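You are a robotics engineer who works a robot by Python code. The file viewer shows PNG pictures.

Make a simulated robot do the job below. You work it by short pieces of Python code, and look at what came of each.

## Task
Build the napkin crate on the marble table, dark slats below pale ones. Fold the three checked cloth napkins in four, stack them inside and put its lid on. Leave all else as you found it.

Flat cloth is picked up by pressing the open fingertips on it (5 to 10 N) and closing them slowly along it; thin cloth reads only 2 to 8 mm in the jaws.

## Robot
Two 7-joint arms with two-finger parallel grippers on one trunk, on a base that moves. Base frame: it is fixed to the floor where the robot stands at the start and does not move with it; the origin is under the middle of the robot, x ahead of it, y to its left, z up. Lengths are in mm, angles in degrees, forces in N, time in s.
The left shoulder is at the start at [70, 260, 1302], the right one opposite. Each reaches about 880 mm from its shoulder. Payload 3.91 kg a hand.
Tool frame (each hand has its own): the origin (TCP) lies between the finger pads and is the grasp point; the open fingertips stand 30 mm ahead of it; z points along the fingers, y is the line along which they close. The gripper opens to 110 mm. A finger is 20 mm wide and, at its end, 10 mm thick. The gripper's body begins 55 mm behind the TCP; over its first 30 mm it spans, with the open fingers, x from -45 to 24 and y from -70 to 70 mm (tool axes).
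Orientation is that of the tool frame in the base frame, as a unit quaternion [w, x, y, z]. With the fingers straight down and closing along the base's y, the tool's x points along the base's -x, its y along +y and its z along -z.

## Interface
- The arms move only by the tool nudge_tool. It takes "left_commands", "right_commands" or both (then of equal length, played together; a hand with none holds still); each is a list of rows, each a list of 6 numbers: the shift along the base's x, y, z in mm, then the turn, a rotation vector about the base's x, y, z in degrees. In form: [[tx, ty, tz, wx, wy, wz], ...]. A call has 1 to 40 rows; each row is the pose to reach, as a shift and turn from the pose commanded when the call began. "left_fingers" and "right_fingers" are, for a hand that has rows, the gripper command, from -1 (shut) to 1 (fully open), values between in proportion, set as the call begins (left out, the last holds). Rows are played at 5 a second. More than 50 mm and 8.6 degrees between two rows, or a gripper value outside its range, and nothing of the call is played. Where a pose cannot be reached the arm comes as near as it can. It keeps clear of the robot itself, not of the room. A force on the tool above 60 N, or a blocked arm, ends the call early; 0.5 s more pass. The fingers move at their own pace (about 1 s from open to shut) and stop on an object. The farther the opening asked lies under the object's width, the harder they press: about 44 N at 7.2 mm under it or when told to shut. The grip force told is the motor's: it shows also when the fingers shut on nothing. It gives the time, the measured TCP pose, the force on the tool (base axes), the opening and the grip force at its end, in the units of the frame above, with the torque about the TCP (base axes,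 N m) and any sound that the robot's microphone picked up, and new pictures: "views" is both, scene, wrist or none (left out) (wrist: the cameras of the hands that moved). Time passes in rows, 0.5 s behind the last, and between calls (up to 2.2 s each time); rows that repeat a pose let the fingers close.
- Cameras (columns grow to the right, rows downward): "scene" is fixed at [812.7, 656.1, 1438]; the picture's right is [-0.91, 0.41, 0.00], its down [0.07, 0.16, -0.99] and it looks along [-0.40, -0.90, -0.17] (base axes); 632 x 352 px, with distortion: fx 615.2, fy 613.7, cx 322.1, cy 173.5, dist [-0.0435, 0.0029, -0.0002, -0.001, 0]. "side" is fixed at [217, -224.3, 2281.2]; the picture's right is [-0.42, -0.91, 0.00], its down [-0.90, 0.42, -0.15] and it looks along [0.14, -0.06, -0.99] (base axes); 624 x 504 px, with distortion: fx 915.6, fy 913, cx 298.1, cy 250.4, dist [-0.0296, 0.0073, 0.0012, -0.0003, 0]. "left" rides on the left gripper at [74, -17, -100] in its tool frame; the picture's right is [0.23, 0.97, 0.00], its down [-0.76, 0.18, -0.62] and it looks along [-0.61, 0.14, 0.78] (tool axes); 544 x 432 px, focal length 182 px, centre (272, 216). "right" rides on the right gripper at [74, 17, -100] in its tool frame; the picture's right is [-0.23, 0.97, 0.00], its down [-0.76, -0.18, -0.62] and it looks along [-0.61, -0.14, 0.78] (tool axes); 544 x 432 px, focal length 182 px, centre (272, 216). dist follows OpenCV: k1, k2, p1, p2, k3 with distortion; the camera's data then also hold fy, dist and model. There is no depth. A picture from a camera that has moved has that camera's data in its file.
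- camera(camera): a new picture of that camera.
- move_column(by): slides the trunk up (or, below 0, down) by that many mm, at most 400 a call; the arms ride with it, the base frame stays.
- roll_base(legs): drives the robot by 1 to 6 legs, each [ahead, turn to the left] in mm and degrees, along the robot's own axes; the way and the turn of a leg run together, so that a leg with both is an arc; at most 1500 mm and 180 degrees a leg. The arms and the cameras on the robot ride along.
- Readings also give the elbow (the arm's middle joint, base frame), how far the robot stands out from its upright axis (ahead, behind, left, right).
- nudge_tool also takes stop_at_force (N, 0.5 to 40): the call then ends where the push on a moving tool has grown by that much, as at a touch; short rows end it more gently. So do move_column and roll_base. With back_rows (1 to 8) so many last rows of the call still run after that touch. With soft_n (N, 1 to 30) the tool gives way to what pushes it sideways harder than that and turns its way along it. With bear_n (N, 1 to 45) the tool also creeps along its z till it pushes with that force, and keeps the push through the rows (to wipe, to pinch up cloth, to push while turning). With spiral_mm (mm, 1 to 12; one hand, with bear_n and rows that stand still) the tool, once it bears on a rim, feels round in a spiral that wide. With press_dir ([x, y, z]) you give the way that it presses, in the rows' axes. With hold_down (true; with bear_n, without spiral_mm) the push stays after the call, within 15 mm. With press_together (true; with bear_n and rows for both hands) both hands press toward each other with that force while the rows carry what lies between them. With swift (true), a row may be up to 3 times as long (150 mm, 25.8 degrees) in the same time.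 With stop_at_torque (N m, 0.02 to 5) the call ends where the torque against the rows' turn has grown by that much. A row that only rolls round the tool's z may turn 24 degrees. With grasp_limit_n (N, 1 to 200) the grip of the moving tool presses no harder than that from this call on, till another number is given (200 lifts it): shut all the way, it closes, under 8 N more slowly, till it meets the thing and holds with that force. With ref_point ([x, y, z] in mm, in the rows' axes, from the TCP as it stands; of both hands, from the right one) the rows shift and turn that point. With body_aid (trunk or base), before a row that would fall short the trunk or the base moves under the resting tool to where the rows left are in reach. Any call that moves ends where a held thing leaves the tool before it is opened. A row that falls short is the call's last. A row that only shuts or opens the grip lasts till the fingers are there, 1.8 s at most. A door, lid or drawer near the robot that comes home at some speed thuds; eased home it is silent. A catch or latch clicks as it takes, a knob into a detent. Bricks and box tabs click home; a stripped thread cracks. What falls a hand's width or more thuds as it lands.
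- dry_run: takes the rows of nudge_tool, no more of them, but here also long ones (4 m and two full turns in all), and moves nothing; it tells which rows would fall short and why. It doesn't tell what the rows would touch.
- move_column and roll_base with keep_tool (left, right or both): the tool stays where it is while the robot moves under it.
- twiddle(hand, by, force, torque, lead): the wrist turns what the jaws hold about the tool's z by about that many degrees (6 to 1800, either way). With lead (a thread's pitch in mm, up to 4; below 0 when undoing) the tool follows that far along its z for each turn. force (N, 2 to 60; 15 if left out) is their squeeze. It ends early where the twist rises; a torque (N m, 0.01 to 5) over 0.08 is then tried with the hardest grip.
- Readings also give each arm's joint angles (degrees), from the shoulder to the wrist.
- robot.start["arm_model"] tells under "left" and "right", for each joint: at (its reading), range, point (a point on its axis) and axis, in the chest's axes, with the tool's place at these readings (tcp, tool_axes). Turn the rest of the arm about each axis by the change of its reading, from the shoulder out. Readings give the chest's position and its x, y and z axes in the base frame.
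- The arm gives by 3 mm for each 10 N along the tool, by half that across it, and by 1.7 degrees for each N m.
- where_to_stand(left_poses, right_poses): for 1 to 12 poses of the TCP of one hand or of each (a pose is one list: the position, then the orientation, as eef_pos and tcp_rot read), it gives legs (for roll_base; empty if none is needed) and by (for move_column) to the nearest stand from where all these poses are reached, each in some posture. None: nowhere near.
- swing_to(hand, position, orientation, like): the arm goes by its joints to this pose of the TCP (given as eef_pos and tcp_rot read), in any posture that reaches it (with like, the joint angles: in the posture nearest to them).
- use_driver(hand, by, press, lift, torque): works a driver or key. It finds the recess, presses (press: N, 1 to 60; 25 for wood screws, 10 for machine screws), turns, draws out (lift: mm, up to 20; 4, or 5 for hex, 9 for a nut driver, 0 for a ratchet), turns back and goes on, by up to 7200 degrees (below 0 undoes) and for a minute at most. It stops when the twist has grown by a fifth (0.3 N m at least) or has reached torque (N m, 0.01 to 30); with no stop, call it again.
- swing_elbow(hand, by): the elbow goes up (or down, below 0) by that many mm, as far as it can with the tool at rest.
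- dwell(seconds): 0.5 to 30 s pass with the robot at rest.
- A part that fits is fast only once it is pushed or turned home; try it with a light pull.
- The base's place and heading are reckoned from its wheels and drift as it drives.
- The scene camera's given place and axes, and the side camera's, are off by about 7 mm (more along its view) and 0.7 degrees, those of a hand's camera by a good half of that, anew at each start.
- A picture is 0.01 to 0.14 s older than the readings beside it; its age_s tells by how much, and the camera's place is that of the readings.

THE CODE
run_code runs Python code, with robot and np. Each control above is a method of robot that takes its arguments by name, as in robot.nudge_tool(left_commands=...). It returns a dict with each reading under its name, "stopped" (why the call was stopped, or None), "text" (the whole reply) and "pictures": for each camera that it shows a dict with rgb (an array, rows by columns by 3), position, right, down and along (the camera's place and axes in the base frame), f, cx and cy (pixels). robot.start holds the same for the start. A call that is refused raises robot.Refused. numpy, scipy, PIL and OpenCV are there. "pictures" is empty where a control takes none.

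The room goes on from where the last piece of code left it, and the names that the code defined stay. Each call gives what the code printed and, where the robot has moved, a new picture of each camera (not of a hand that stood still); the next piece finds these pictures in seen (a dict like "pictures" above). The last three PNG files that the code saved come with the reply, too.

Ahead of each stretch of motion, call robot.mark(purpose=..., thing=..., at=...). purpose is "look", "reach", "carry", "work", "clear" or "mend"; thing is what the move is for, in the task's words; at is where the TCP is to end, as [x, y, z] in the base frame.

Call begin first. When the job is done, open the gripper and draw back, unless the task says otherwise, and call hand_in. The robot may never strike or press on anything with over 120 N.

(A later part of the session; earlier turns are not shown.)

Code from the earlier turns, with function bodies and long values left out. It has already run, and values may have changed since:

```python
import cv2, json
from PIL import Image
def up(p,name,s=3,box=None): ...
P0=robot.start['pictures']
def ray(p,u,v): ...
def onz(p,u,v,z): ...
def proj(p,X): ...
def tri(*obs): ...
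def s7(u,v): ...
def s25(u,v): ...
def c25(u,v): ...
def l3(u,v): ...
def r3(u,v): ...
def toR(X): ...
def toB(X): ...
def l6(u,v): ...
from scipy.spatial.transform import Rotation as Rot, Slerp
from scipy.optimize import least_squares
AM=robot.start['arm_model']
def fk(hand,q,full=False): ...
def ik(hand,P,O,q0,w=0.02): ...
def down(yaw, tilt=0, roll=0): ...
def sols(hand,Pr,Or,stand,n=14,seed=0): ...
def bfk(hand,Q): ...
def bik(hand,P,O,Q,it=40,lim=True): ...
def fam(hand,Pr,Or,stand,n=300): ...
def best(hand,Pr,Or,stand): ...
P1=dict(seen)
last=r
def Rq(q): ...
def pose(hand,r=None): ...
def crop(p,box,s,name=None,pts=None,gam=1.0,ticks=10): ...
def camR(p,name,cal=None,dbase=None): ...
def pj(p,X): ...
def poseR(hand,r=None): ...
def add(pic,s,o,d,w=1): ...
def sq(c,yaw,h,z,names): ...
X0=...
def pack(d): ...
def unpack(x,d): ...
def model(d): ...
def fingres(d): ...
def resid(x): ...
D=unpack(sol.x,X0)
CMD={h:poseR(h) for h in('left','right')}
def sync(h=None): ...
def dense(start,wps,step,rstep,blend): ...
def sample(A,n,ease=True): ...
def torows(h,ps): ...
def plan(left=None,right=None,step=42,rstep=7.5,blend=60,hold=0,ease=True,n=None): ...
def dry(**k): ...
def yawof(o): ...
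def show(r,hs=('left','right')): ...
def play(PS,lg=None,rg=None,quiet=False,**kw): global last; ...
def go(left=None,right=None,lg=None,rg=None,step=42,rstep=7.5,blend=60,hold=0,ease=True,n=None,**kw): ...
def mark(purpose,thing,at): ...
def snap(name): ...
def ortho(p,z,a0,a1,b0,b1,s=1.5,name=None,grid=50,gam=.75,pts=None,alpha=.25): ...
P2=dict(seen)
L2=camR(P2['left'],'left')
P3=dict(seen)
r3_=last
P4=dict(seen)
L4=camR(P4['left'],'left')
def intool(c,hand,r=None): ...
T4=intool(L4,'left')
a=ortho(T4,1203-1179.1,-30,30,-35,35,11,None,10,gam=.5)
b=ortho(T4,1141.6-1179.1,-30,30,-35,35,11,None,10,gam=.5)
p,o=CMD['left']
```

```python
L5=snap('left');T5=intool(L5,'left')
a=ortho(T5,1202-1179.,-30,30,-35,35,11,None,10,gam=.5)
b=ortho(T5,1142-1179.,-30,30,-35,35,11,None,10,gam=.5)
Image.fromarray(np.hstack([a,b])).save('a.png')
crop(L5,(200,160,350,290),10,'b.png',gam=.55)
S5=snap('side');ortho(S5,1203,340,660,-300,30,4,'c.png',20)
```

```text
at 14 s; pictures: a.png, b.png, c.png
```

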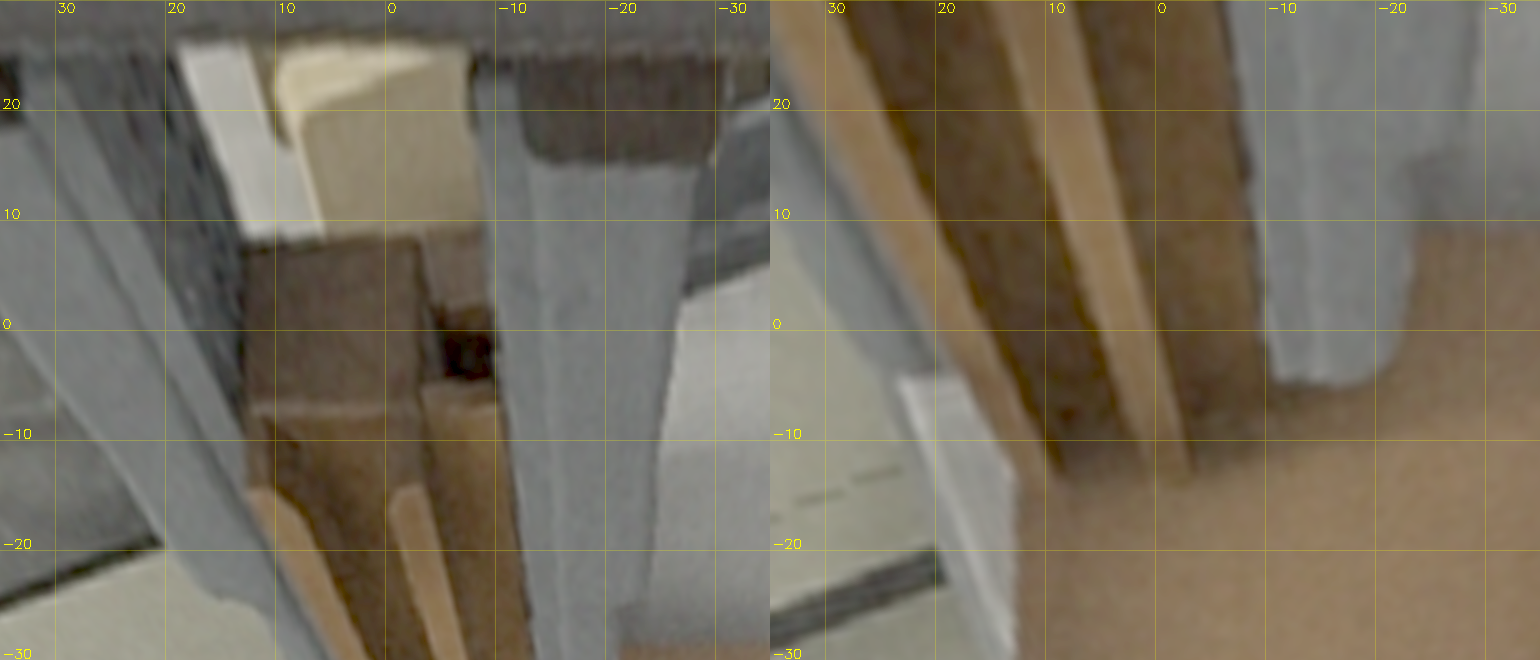

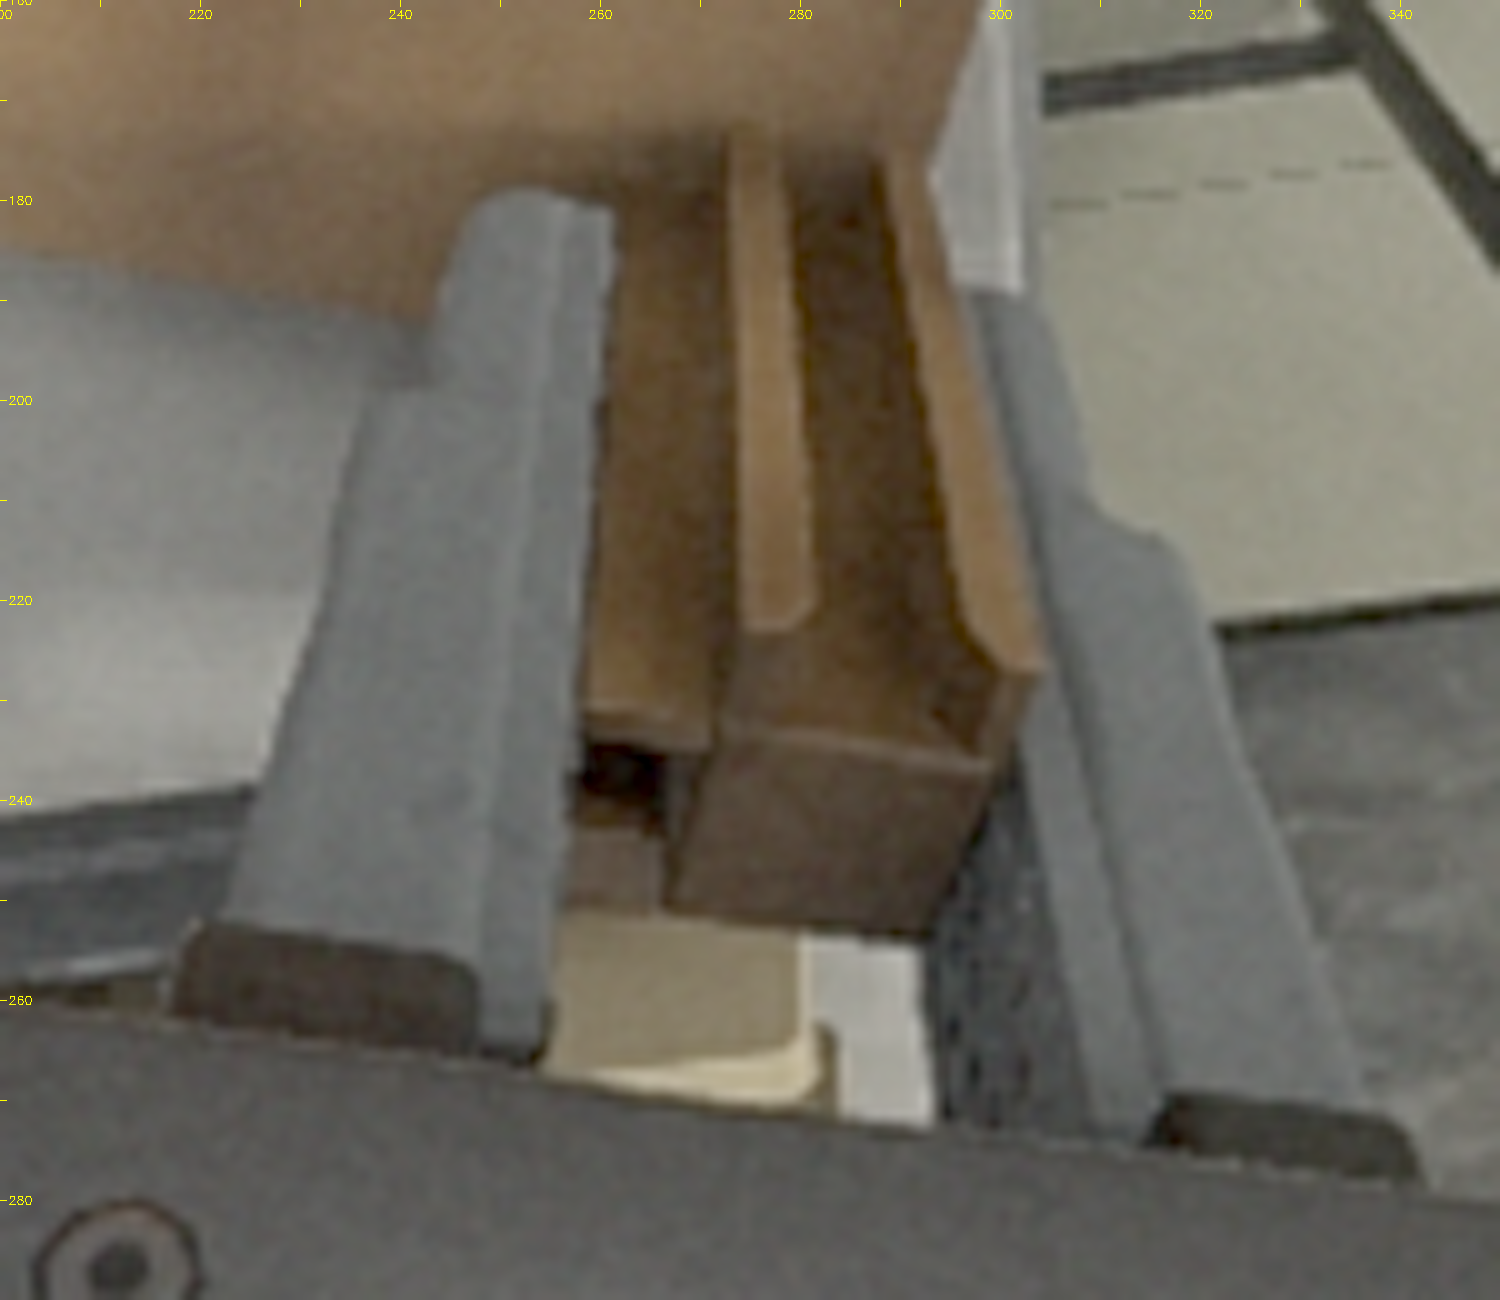

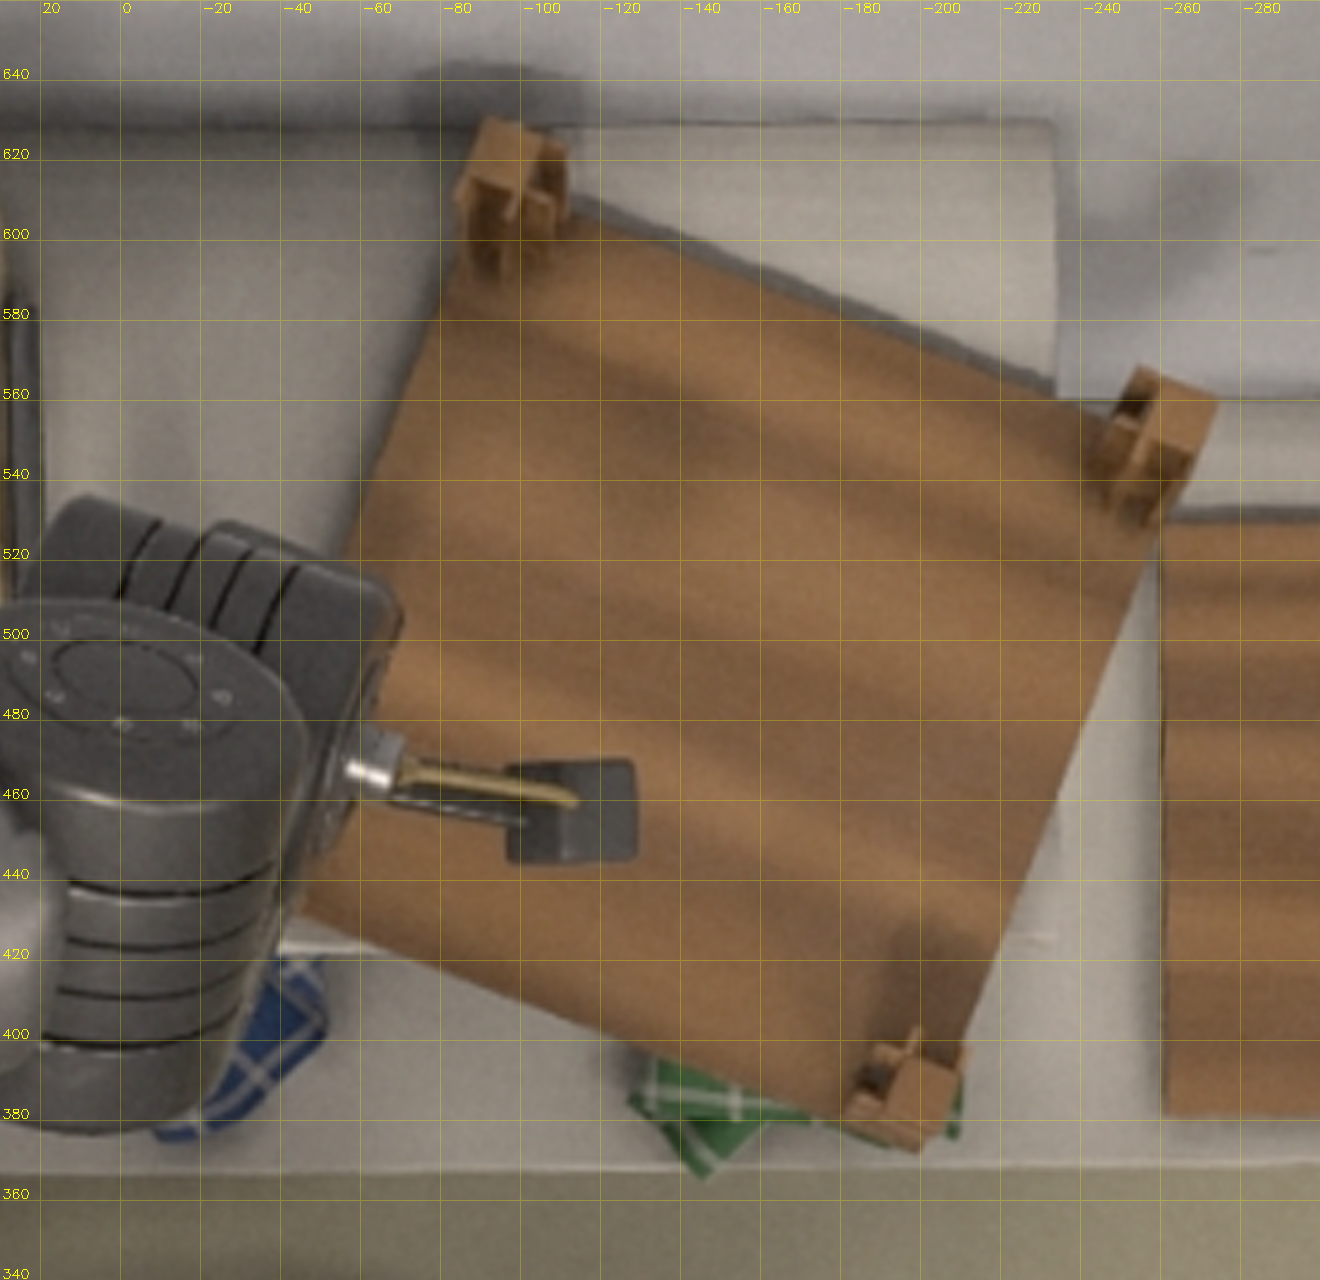

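```python
mark('carry','napkin crate base',[375,400,850])
p,o=CMD['left']
r=go(left=[(p+[0,0,14],o)],lg=0,n=3,grasp_limit_n=34)
```

```text
> left joints allow a turn about the tool's z of: [90.0, -270.0]
left t=14.9 p=[ 454.   -29.7 1192.5] yaw=68.1 zax=[ 0.  0. -1.] F=[ 0.4  0.3 -3.8] M=[0.38 0.23 0.01] gap=22.8 gf=26.0
    q=[ 133   -7 -119   98  -49   38  -94] el=[ 349.  187. 1546.] err=[-0.   1.4 -0.5]
at 15 s; pictures: scene, left, side
```

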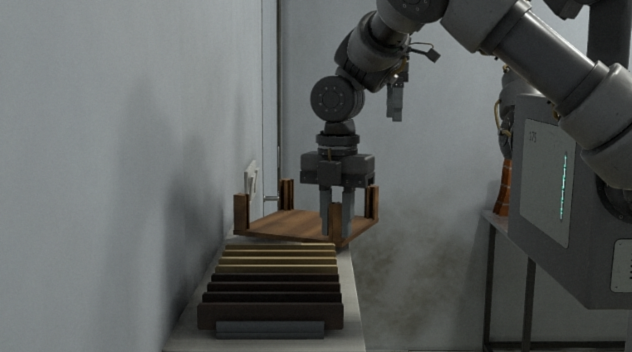

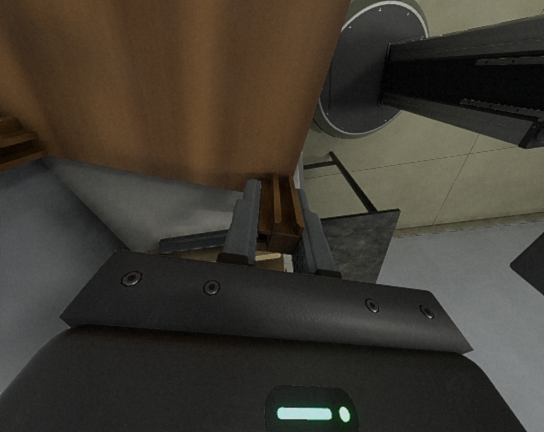

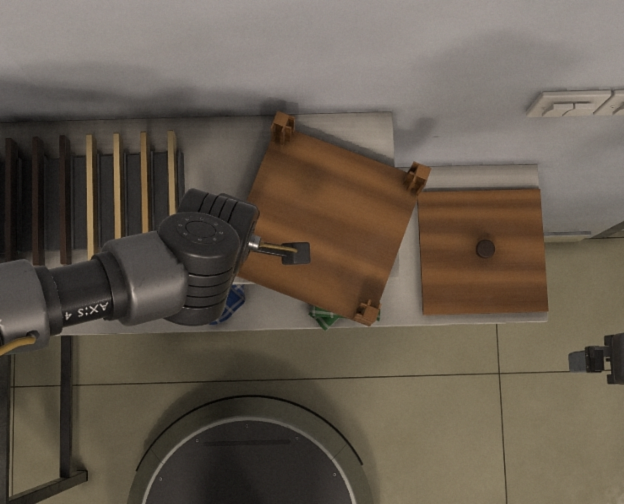

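```python
P6=dict(seen);L6=camR(P6['left'],'left')
Sc=camR(P1['side'],'side');L1=camR(P1['left'],'left');R0=camR(P0['right'],'right');L0=camR(P0['left'],'left')
for z in (770,780,790,800):
    print(z,'S',onz(Sc,11.5,312,z)[1].round(1),'R0',onz(R0,1500/3,236/3,z)[1].round(1),onz(R0,1378/3,420/3,z)[1].round(1),'L1',onz(L1,60+1200/3.4,20+215/3.4,z)[1].round(1),'L0',onz(L0,270+500/6,30+520/6,z)[1].round(1),'back',onz(L1,60+1400/3.4,20+686/3.4,z)[0].round(1),onz(L0,270+300/6,30+1190/6,z)[0].round(1))
carry=[([452,-30,1250],down(70)),([420,150,1255],down(88)),([390,330,1248],down(108)),([350,460,1235],down(138)),([352,470,1130],down(163)),([378,415,950],down(180)),([381,398,880],down(180))]
PS=plan(left=carry,step=32,rstep=5,blend=70)
rel=down(90).T@np.array([[x+87.1,y-90.85,-46] for x in(-98.6,98.6) for y in(-98.6,98.6)]).T
for p,o in PS['left']:
    c=(o@rel).T+p;print(p.round(),round(yawof(o)),'amax',c[:,0].max().round(),'bmin',c[:,1].min().round(),'z',c[0,2].round())
dry(left=carry,step=32,rstep=5,blend=70)
```

```text
770 S 359.1 R0 360.8 386.3 L1 354.3 L0 356.9 back 635.4 639.1
780 S 355.9 R0 350.9 376.0 L1 348.0 L0 352.6 back 630.4 634.0
790 S 352.8 R0 341.0 365.7 L1 341.7 L0 348.3 back 625.4 628.8
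800 S 349.7 R0 331.1 355.5 L1 335.4 L0 344.0 back 620.4 623.7
[ 453.  -31. 1210.] 69 amax 629.0 bmin -274.0 z 1164.0
[ 452.  -25. 1237.] 70 amax 629.0 bmin -267.0 z 1191.0
[ 448.   -6. 1250.] 72 amax 627.0 bmin -243.0 z 1204.0
[ 442.   25. 1252.] 75 amax 624.0 bmin -205.0 z 1206.0
[ 437.   56. 1252.] 79 amax 620.0 bmin -166.0 z 1206.0
[ 431.   87. 1253.] 82 amax 616.0 bmin -127.0 z 1207.0
[ 426.  119. 1254.] 85 amax 611.0 bmin -87.0 z 1208.0
[ 420.  150. 1254.] 88 amax 606.0 bmin -46.0 z 1208.0
[ 415.  181. 1254.] 91 amax 605.0 bmin -8.0 z 1208.0
[ 410.  213. 1253.] 95 amax 611.0 bmin 23.0 z 1207.0
[ 404.  244. 1251.] 98 amax 616.0 bmin 55.0 z 1205.0
[ 399.  275. 1250.] 102 amax 620.0 bmin 87.0 z 1204.0
[ 394.  306. 1249.] 105 amax 623.0 bmin 121.0 z 1203.0
[ 388.  334. 1247.] 109 amax 626.0 bmin 151.0 z 1201.0
[ 382.  357. 1245.] 114 amax 629.0 bmin 180.0 z 1199.0
[ 375.  379. 1243.] 119 amax 630.0 bmin 208.0 z 1197.0
[ 368.  400. 1241.] 124 amax 628.0 bmin 237.0 z 1195.0
[ 362.  422. 1239.] 129 amax 625.0 bmin 268.0 z 1193.0
[ 355.  443. 1236.] 134 amax 620.0 bmin 300.0 z 1190.0
[ 351.  457. 1227.] 139 amax 616.0 bmin 325.0 z 1181.0
[ 350.  462. 1209.] 144 amax 613.0 bmin 342.0 z 1163.0
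[ 351.  464. 1188.] 149 amax 609.0 bmin 357.0 z 1142.0
[ 351.  466. 1167.] 154 amax 603.0 bmin 373.0 z 1121.0
[ 352.  468. 1146.] 159 amax 595.0 bmin 390.0 z 1100.0
[ 354.  466. 1122.] 163 amax 589.0 bmin 400.0 z 1076.0
[ 357.  459. 1094.] 166 amax 585.0 bmin 403.0 z 1048.0
[ 362.  450. 1063.] 169 amax 582.0 bmin 403.0 z 1017.0
[ 366.  440. 1033.] 172 amax 579.0 bmin 403.0 z 987.0
[ 370.  431. 1003.] 175 amax 575.0 bmin 403.0 z 957.0
[375. 422. 973.] 178 amax 571.0 bmin 403.0 z 927.0
[378. 413. 942.] 180 amax 569.0 bmin 400.0 z 896.0
[380. 406. 912.] 180 amax 569.0 bmin 394.0 z 866.0
[381. 401. 891.] 180 amax 570.0 bmin 389.0 z 845.0
[381. 398. 880.] 180 amax 570.0 bmin 386.0 z 834.0
34 rows: left hand would fall short: row 20, 21 (row 20: joint 3, 5 at its end (1 is at the shoulder); short by 5.0 mm and 1.0 degrees; another posture of the arm reaches the last pose; with body_aid the robot looks for a place from which the rows are in reach)
at 15 s; pictures: scene, side
```

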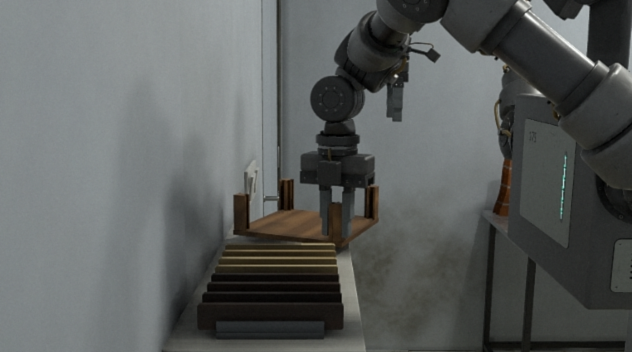

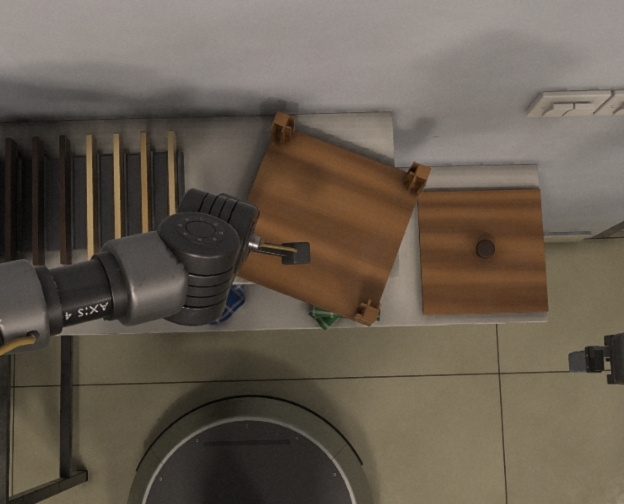

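```python
def outm(Pr,y,st=(0,0,0.4,1302)):
    Q,el,mg=fam('left',Pr,down(y),st,120);sel=Q[:,2]<-25
    return int(mg[sel].max()) if sel.any() else -1
for z in (1240,1150,1050,950):
    print('z',z)
    for a in (350,400,450,500,540):
        print('  a',a,[outm((a,b,z),180) for b in (100,200,300,400,450,500,550)])
```

```text
z 1240
  a 350 [13, 6, 5, 0, 0, -1, -1]
  a 400 [22, 16, 6, 0, 0, -1, -1]
  a 450 [20, 22, 15, 6, 0, 0, -1]
  a 500 [15, 17, 13, 7, 1, 0, 0]
  a 540 [11, 14, 11, 5, 3, 2, 0]
z 1150
  a 350 [8, 1, 0, 0, 0, -1, 2]
  a 400 [18, 11, 10, 9, 0, 0, -1]
  a 450 [24, 10, 12, 12, 4, 0, 0]
  a 500 [10, 11, 5, 4, 3, 2, 1]
  a 540 [7, 14, 10, 1, 0, 0, 0]
z 1050
  a 350 [9, 2, 1, 6, 2, 0, 6]
  a 400 [16, 12, 11, 8, 12, 9, 4]
  a 450 [22, 19, 14, 3, 5, 6, 4]
  a 500 [10, 12, 12, 9, 10, 10, 8]
  a 540 [11, 15, 16, 12, 13, 12, 9]
z 950
  a 350 [16, 9, 8, 10, 13, 11, 13]
  a 400 [24, 14, 12, 15, 16, 14, 15]
  a 450 [20, 22, 15, 18, 16, 17, 16]
  a 500 [15, 15, 19, 19, 18, 18, 17]
  a 540 [16, 18, 22, 20, 20, 19, 18]
at 15 s; pictures: none, as the robot has not moved
```

```python
def opt(hand,Pr,Or,stand,q0,rounds=4,n=40,sig=12):
    a,b,h,z=stand;Rh=Rot.from_euler('z',h,degrees=True).as_matrix()
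    P=Rh.T@(np.array(Pr,float)-[a,b,z]);O=Rh.T@Or;rg=np.array(AM[hand]['range']);rs=np.random.RandomState(1);bq=np.array(q0,float);bm=-99;be=None
    for k in range(rounds):
        Q,e,pts=bik(hand,P,O,bq+rs.randn(n,7)*sig/(1+k*.7),it=14,lim=False)
        mg=np.minimum(Q-rg[:,0],rg[:,1]-Q).min(1);mg[e>1]=-99;i=mg.argmax()
        if mg[i]>bm: bm=mg[i];bq=Q[i];be=pts[i,3]@Rh.T+[a,b,z]
    return bm,bq,be
for zt in (1302,1365,1400):
  print('trunk',zt)
  for z in (1240,1150,1050,830):
    print(' z',z,[(a,[int(opt('left',(a,b,z),down(180),(0,0,.4,zt),[110,35,-125,100,-55,15,-30])[0]) for b in (40,270,400,480)]) for a in (350,450,540)])
  print(opt('left',(563,485,830),down(270),(0,0,.4,zt),[70,35,-125,50,-45,20,18]),opt('left',(472,576,830),down(180),(0,0,.4,zt),[70,35,-125,50,-45,20,-80]))
```

```text
trunk 1302
 z 1240 [(350, [20, 5, 6, -3]), (450, [27, 18, 8, 2]), (540, [21, 15, 8, 4])]
 z 1150 [(350, [16, 0, 6, 0]), (450, [26, 20, 12, 7]), (540, [22, 18, 13, 9])]
 z 1050 [(350, [16, 1, 7, 6]), (450, [25, 21, 16, 13]), (540, [22, 21, 17, 15])]
 z 830 [(350, [21, 24, 29, 32]), (450, [23, 27, 29, 30]), (540, [20, 28, 29, 29])]
(np.float64(29.38323730134364), array([  77.67,   40.59, -117.62,   56.4 ,  -54.6 ,   10.57,   21.14]), array([ 361.54,  488.46, 1222.68])) (np.float64(31.555291236686813), array([  76.04,   57.92, -115.44,   68.45,  -52.44,    5.83,  -76.17]), array([ 280.69,  568.33, 1234.74]))
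trunk 1365
 z 1240 [(350, [17, 1, 7, -1]), (450, [26, 20, 11, 5]), (540, [22, 18, 12, 8])]
 z 1150 [(350, [15, 0, 5, 3]), (450, [25, 20, 14, 10]), (540, [23, 20, 16, 13])]
 z 1050 [(350, [20, 4, 11, 13]), (450, [24, 22, 19, 17]), (540, [22, 22, 20, 19])]
 z 830 [(350, [23, 30, 35, 39]), (450, [23, 31, 34, 35]), (540, [18, 31, 32, 33])]
(np.float64(32.724403241407245), array([  67.92,   34.08, -114.23,   40.45,  -51.28,   13.49,   14.8 ]), array([ 366.99,  451.77, 1229.33])) (np.float64(36.334054716870995), array([  65.14,   52.21, -110.67,   56.47,  -47.59,    7.67,  -80.24]), array([ 292.63,  543.87, 1247.81]))
trunk 1400
 z 1240 [(350, [15, 0, 5, 0]), (450, [26, 20, 12, 7]), (540, [22, 19, 13, 10])]
 z 1150 [(350, [16, 0, 6, 6]), (450, [25, 21, 16, 13]), (540, [22, 21, 17, 15])]
 z 1050 [(350, [21, 8, 14, 17]), (450, [24, 23, 21, 20]), (540, [22, 23, 22, 21])]
 z 830 [(350, [24, 33, 39, 42]), (450, [23, 33, 36, 38]), (540, [14, 32, 34, 35])]
(np.float64(25.741594955400924), array([  63.46,   27.57, -121.06,   27.74,  -45.53,   22.37,   15.88]), array([ 370.88,  414.72, 1230.22])) (np.float64(38.629950424145264), array([  59.54,   47.71, -108.31,   47.13,  -45.37,   10.14,  -83.3 ]), array([ 299.48,  522.77, 1251.35]))
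at 15 s; pictures: none, as the robot has not moved
```

```python
last=robot.move_column(by=60);sync();show(last)
carry=[([405,0,1256],down(98)),([355,50,1256],down(135)),([398,150,1256],down(168)),([435,270,1255],down(180)),([438,410,1240],down(180)),([428,412,1050],down(180)),([381,398,880],down(180))]
PS=plan(left=carry,step=34,rstep=5.5,blend=70)
print(max(((o@rel).T+p)[:,0].max() for p,o in PS['left']),[(p.round().tolist()) for p,o in PS['left'] if p[1]>330])
dry(left=carry,step=34,rstep=5.5,blend=70)
```

```text
left t=16.3 p=[ 454.3  -30.4 1252.4] yaw=68.0 zax=[-0.    0.01 -1.  ] F=[-0.2 -0.1 -3.5] M=[0.42 0.14 0.  ] gap=22.8 gf=26.1
    q=[ 134   -8 -119   98  -48   38  -94] el=[ 348.  185. 1607.] err=[0. 0. 0.]
right t=16.3 p=[ 319.4 -462.4 1405.3] yaw=0.4 zax=[-0.  0. -1.] F=[ 0.1  0.4 -0.3] M=[-0.05 -0.    0.  ] gap=109.9 gf=0.1
    q=[  8 139  11 119 -77  51 127] el=[  65. -502. 1654.] err=[0. 0. 0.]
631.6042051176811 [[437.0, 343.0, 1247.0], [437.0, 376.0, 1244.0], [437.0, 401.0, 1233.0], [436.0, 410.0, 1207.0], [435.0, 411.0, 1174.0], [433.0, 411.0, 1141.0], [431.0, 411.0, 1107.0], [429.0, 412.0, 1074.0], [425.0, 411.0, 1041.0], [417.0, 409.0, 1009.0], [408.0, 406.0, 977.0], [399.0, 403.0, 945.0], [390.0, 401.0, 913.0], [384.0, 399.0, 891.0], [381.0, 398.0, 880.0]]
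39 rows: every row is in reach
at 16 s; pictures: scene, right, left, side
```

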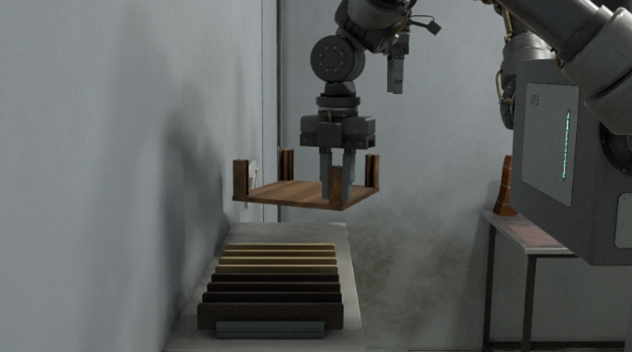

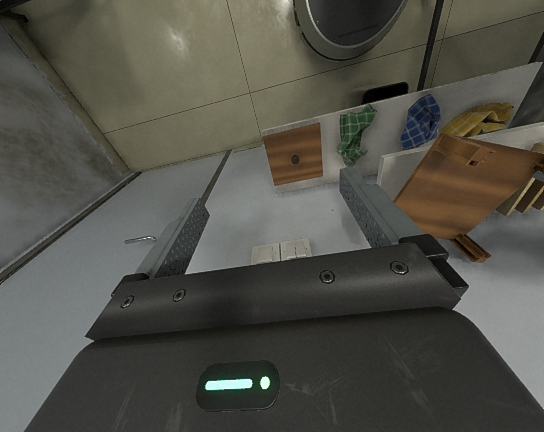

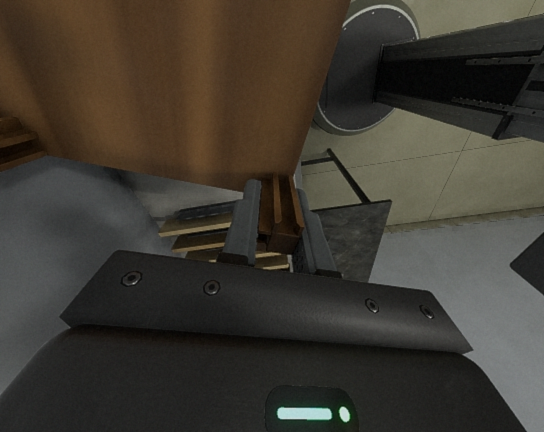

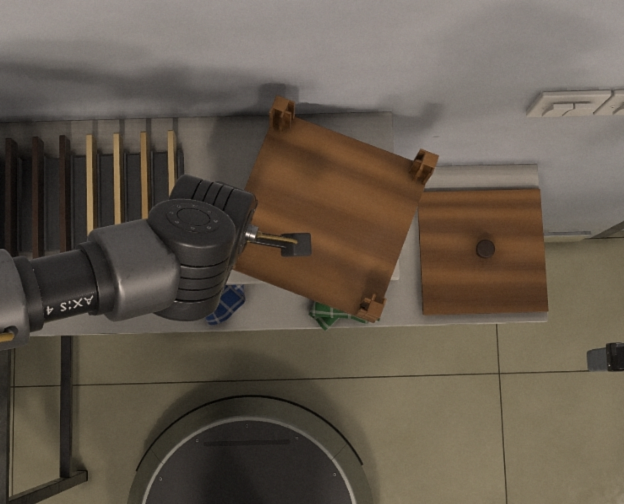

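```python
a=cv2.cvtColor(P6['left']['rgb'],cv2.COLOR_RGB2GRAY)[110:165,0:60].astype(np.float32);b=cv2.cvtColor(seen['left']['rgb'],cv2.COLOR_RGB2GRAY)[110:165,0:60].astype(np.float32)
sh=cv2.phaseCorrelate(a,b)[0];print('slip px',sh)
if np.hypot(*sh)<2:
    r=play(PS)
```

```text
slip px (-0.02850548544277487, 0.10462774633648309)
  > left joints allow a turn about the tool's z of: [130.0, -220.0]
left t=25.4 p=[381.2 398.3 880.3] yaw=-179.9 zax=[ 0.01 -0.   -1.  ] F=[ 0.4  0.1 -3.7] M=[-0.31  0.35  0.01] gap=22.8 gf=26.3
    q=[  78   55 -124  108  -49  -20  -42] el=[ 293.  559. 1296.] err=[0.2 0.3 0.3]
at 25 s; pictures: scene, left, side
```

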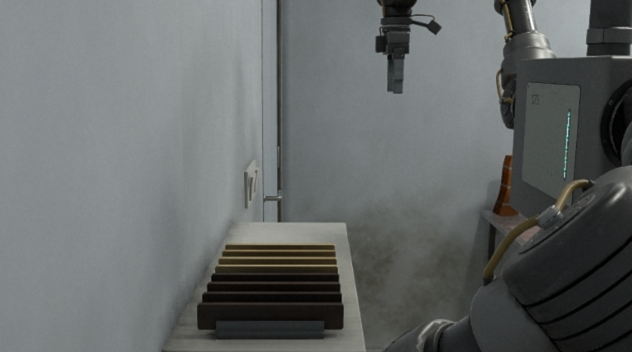

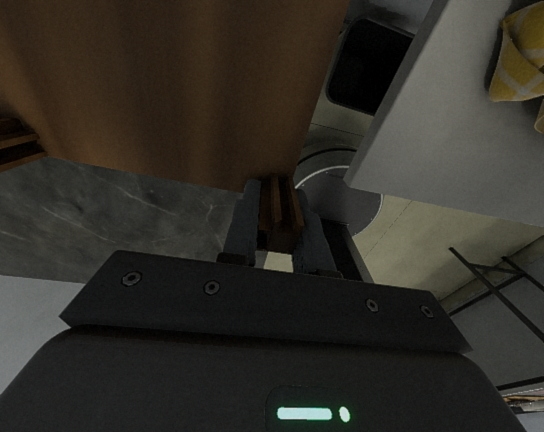

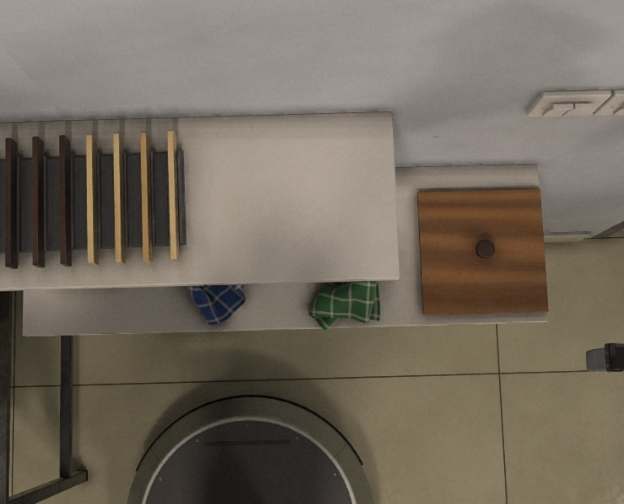

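```python
P7=dict(seen);r7=last;L7=camR(P7['left'],'left')
crop(L7,(0,0,544,300),3,'a.png',gam=.5)
for z in (765,775,785):
    print(z,[onz(L7,u,v,z).round(1) for u,v in ((302,200),(305,190),(50,278))])
```

```text
765 [array([329. , 345.2, 765. ]), array([344.8, 346.4, 765. ]), array([ 45.4, 771.1, 765. ])]
775 [array([334.9, 348.6, 775. ]), array([350. , 349.8, 775. ]), array([ 64.8, 754.3, 775. ])]
785 [array([340.8, 352.1, 785. ]), array([355.1, 353.2, 785. ]), array([ 84.2, 737.4, 785. ])]
at 25 s; pictures: a.png
```

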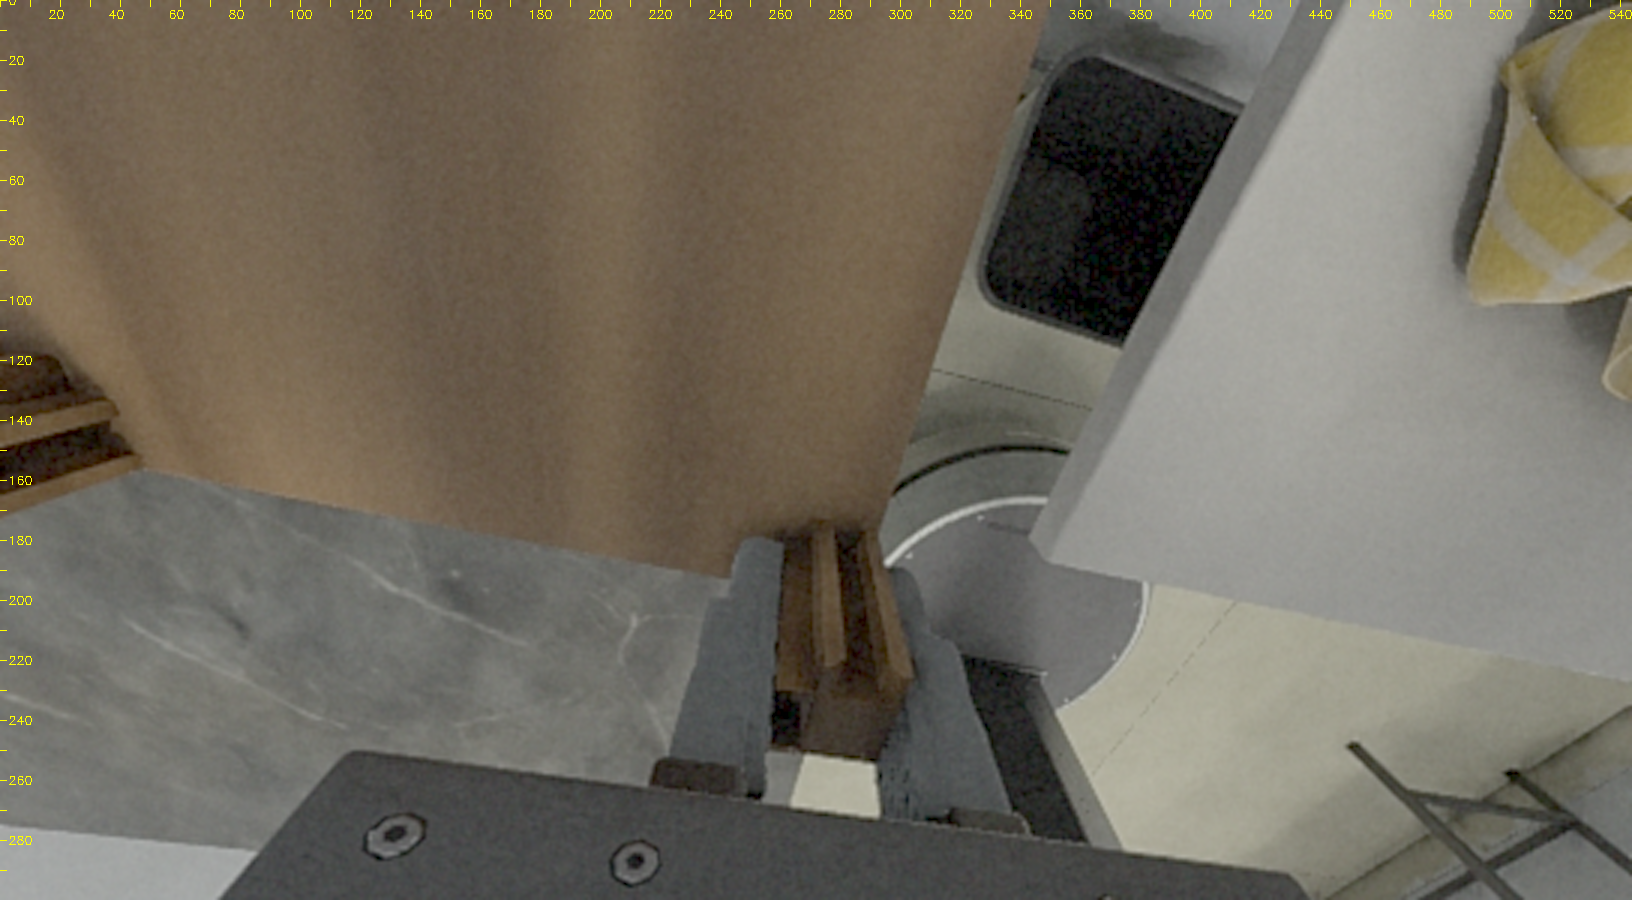

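```python
print(onz(L7,265,260,755))
mark('carry','napkin crate base',[381,402,801])
go(left=[([381,402,826],down(180))],step=25,quiet=True)
r=go(left=[([381,402,785],down(180))],step=4,ease=False,stop_at_force=3.0)
```

```text
[178.93 366.38 755.  ]
STOPPED: stopped in row 6 (left hand): the force on the tool changed by as much as was asked; the commanded pose now lies on the row's line, as far along as the tool got
  > left joints allow a turn about the tool's z of: [130.0, -230.0]
  > stopped in row 6 (left hand): the force on the tool changed by as much as was asked; the commanded pose now lies on the row's line, as far along as the tool got
left t=28.3 p=[381.8 401.7 811.7] yaw=-179.9 zax=[ 0.01  0.   -1.  ] F=[-0.3 -0.7 -2.1] M=[-0.11  0.16 -0.02] gap=22.8 gf=25.7
    q=[  68   51 -123   97  -40  -19  -49] el=[ 299.  541. 1252.] err=[ 0.8 -0.3 26.7]
at 28 s; pictures: scene, left, side
```

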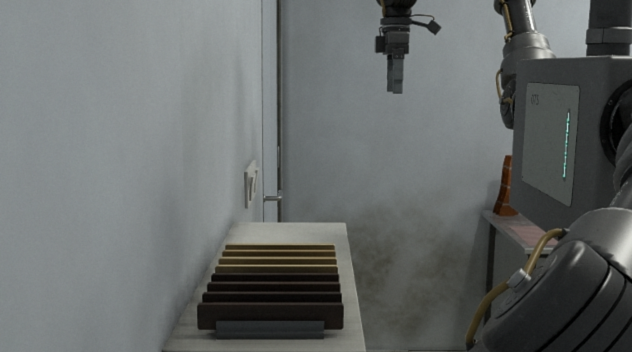

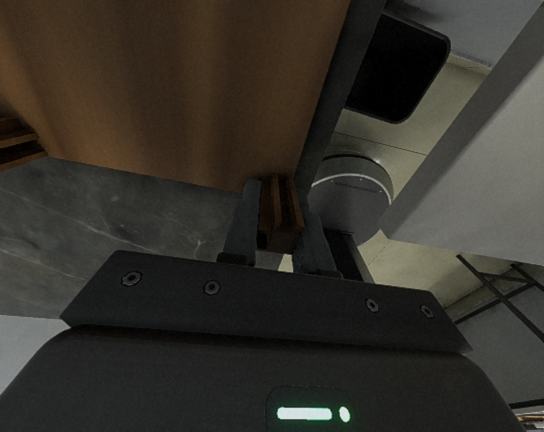

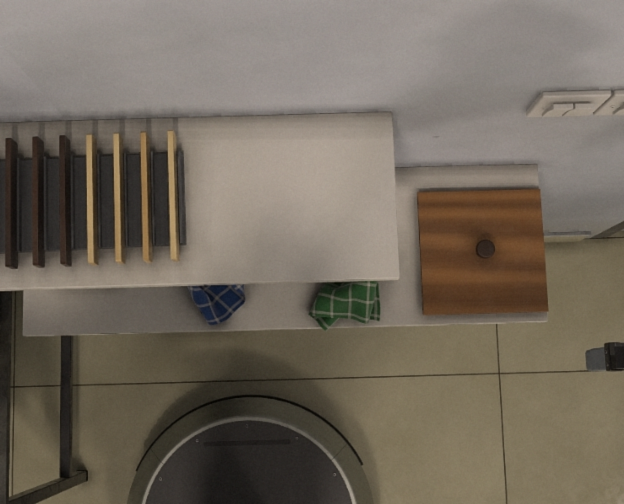

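```python
r=go(left=[([381,402,803],down(180))],step=2,ease=False,stop_at_force=4.0)
```

```text
STOPPED: stopped in row 4 (left hand): the force on the tool changed by as much as was asked; the commanded pose now lies on the row's line, as far along as the tool got
  > left joints allow a turn about the tool's z of: [130.0, -230.0]
  > stopped in row 4 (left hand): the force on the tool changed by as much as was asked; the commanded pose now lies on the row's line, as far along as the tool got
left t=29.7 p=[380.6 401.8 809.6] yaw=-179.8 zax=[ 0.02  0.   -1.  ] F=[ 0.2  0.6 -2.6] M=[-0.36  0.21  0.03] gap=22.8 gf=25.7
    q=[  68   51 -123   97  -40  -20  -49] el=[ 298.  541. 1250.] err=[-0.4 -0.2  6.6]
at 30 s; pictures: scene, side
```

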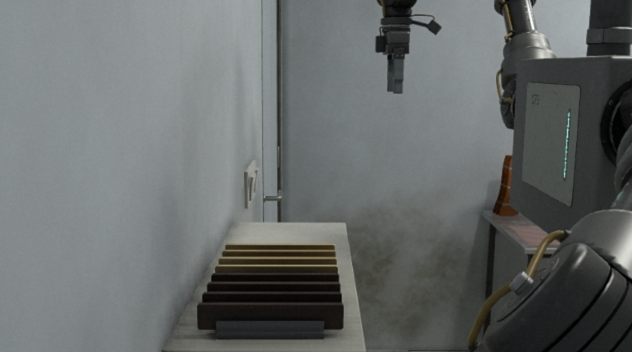

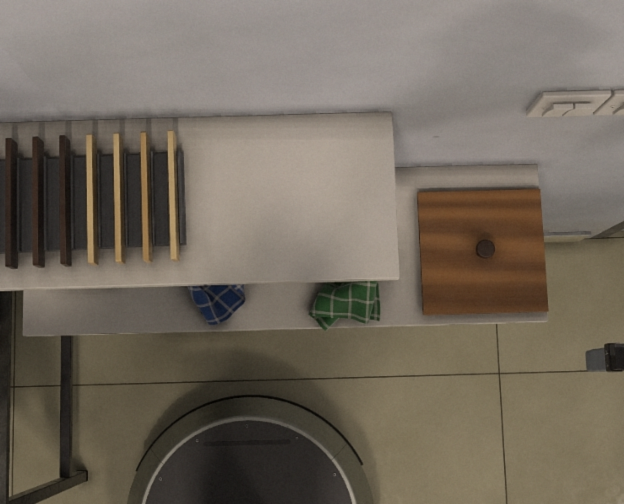

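```python
mark('clear','napkin crate base',[470,440,965])
go(left=[([381,402,807.5],down(180))],lg=44,n=1,hold=2,quiet=True)
r=go(left=[([381,402,895],down(180)),([470,440,965],down(180))],step=36,blend=40)
P8=dict(left=snap('left'));r8=last
ortho(P8['left'],832,350,600,370,610,5,'a.png',20,gam=.5)
```

```text
> left joints allow a turn about the tool's z of: [130.0, -230.0]
left t=32.7 p=[470.2 440.3 964.9] yaw=-179.8 zax=[-0.01  0.   -1.  ] F=[0.1 0.3 0.1] M=[-0.03  0.03  0.  ] gap=43.8 gf=0.1
    q=[  90   55 -119   97  -62   -3  -49] el=[ 306.  556. 1346.] err=[ 0.2  0.3 -0.1]
at 33 s; pictures: scene, left, side, a.png
```

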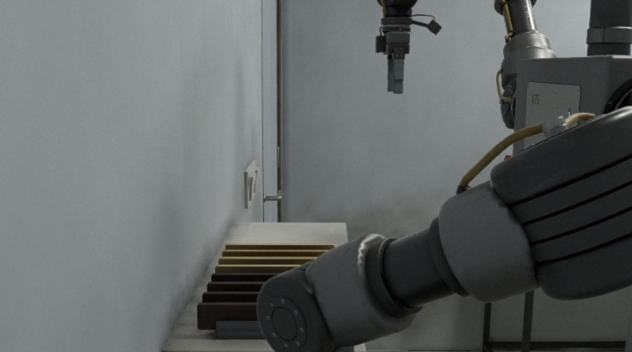

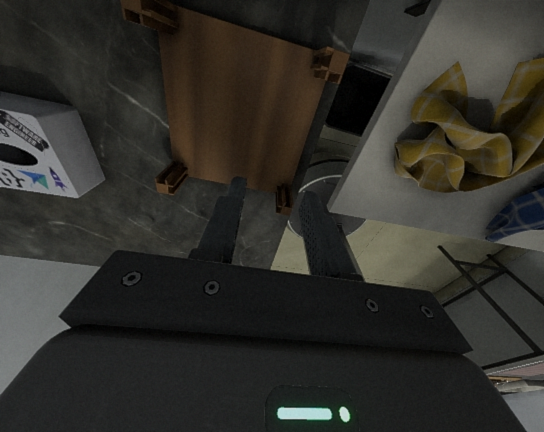

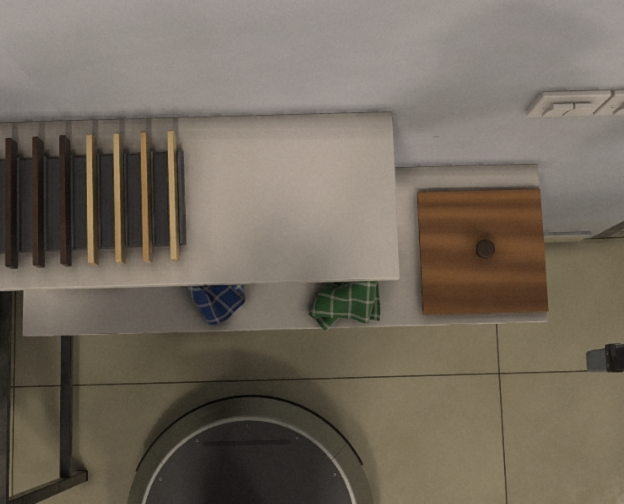

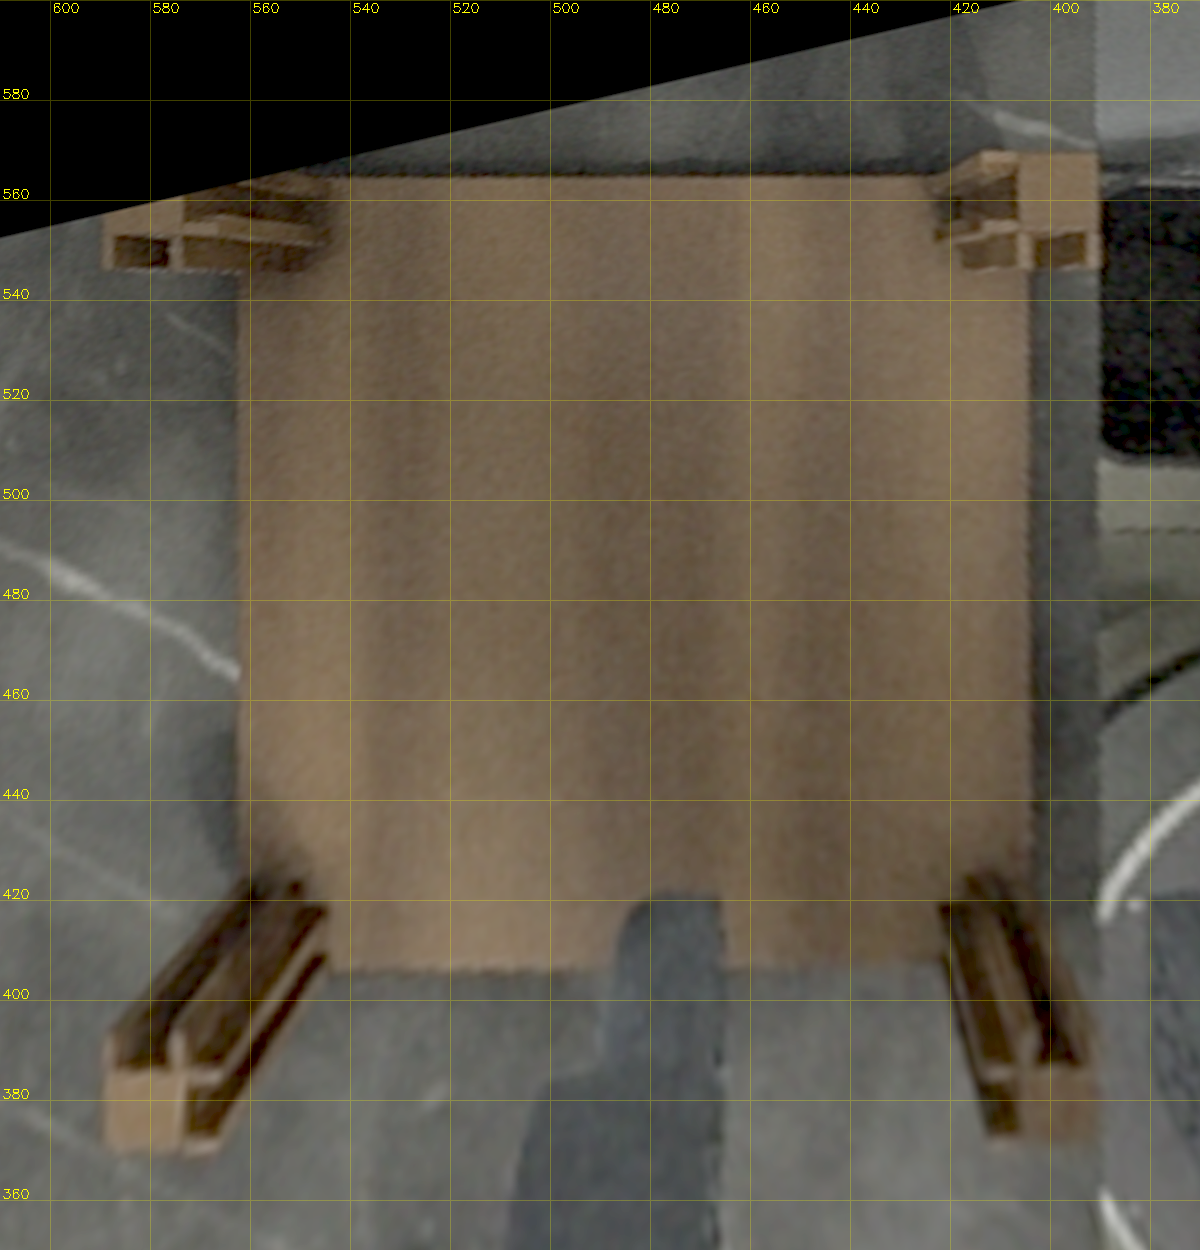

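```python
L8=P8['left'];raw8=seen['left']
def fromortho(c,z,a,b): return pj(c,np.array([a,b,z],float))[0]
E=[] # extra observations: (raw picture, point function, uv)
def cpt(d,sx,sy,ia,ib,z):
    c=d['cr2'];h=d['crate'][3];Rz=Rot.from_euler('z',c[2],degrees=True).as_matrix()
    return np.array([c[0],c[1],c[3]-(0 if z else d['crate'][4]-d['crate'][5])])+Rz@[sx*(h-ia),sy*(h-ib),0]
def o8(x,y): return fromortho(L8,832,600-y/5,610-x/5)
E+=[(raw8,lambda d:cpt(d,1,-1,0,0,1),o8(1096,153)),(raw8,lambda d:cpt(d,-1,1,0,0,1),o8(105,1150)),(raw8,lambda d:cpt(d,-1,-1,0,0,1),o8(1096,1143)),
    (raw8,lambda d:cpt(d,1,1,d['core'][0],0,1),o8(106,234)),(raw8,lambda d:cpt(d,1,-1,d['core'][0],d['core'][0],1),o8(1018,232)),(raw8,lambda d:cpt(d,-1,1,d['core'][0],d['core'][0],1),o8(184,1069))]
def c1pt(d,sx,sy,ia,ib):
    c=d['crate'];Rz=Rot.from_euler('z',c[2],degrees=True).as_matrix()
    return np.array([c[0],c[1],c[4]])+Rz@[sx*(c[3]-ia),sy*(c[3]-ib),0]
E+=[(P2['left'],lambda d:c1pt(d,-1,1,0,0),fromortho(L2,1203,430.8,-19.4)),(P2['left'],lambda d:c1pt(d,-1,-1,0,0),fromortho(L2,1203,431.8,-217.2)),(P2['left'],lambda d:c1pt(d,-1,-1,d['core'][0],d['core'][0]),fromortho(L2,1203,447.4,-201.8)),(P2['left'],lambda d:c1pt(d,-1,1,d['core'][0],d['core'][0]),fromortho(L2,1203,446.3,-35))]
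def tp(rr,x,y,z):
    p,o=poseR('left',rr);return p+o@[x,y,z]
E+=[(P3['left'],lambda d:tp(r3_,d['fing'][0],-(11.2+d['fing'][1]-55),d['fing'][2]),np.array([261,180.8])),(P3['left'],lambda d:tp(r3_,d['fing'][0],(11.2+d['fing'][1]-55),d['fing'][2]),np.array([292.8,188.5])),(P3['left'],lambda d:tp(r3_,-d['fing'][0],(11.2+d['fing'][1]-55),d['fing'][2]),np.array([285.6,204.5]))]
# held post (P7): its outer face lies on the +y pad
X1=dict(D);X1['cr2']=np.array([470.3,489.6,0,832.5]);X1['core']=np.array([15.6])
def resid2(x):
    d=unpack(x,X1);res=list(resid(pack({k:d[k] for k in X0})))
    for raw,f,uv in E: res+=list((pj(camR(raw,'left',d),f(d))[0]-uv)/.5)
    res.append((cpt(d,-1,-1,0,0,1)[1]-(402-11.5))/.7)
    res.append((d['cr2'][3]-(807.5+d['crate'][4]-1179))/1.5)
    return np.array(res)
sol=least_squares(resid2,pack(X1),loss='soft_l1');D2=unpack(sol.x,X1)
for k in('left','right','side','scene','crate','rack','fing','cr2','core'): print(k,D2[k])
print([(pj(camR(raw,'left',D2),f(D2))[0]-uv).round(1).tolist() for raw,f,uv in E])
```

```text
left [-2.34 -4.38  5.11 -0.06  0.15  0.4 ]
right [ 1.71 -1.42 -0.48  0.01  0.19 -0.2 ]
side [-2.71 -8.77  2.83 -0.09 -0.05  0.13]
scene [ 1.13  4.13 -5.53 -0.12 -0.28 -0.32]
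crate [ 530.13 -117.8     0.43   98.86 1203.03 1141.49 1132.86]
rack [ 539.7    39.6     1.52   33.86   81.12 1169.39]
fing [ 9.55 55.87 27.62]
cr2 [470.29 489.59   0.2  832.5 ]
core [15.5]
[[-0.2, 0.2], [0.3, -0.3], [0.2, 0.1], [-0.2, -0.1], [0.0, -0.1], [0.1, 0.0], [-0.3, -0.2], [-0.1, 0.3], [0.1, 0.0], [-0.1, -0.0], [0.4, 0.9], [-0.3, -0.5], [0.1, 3.3]]
at 33 s; pictures: none, as the robot has not moved
```

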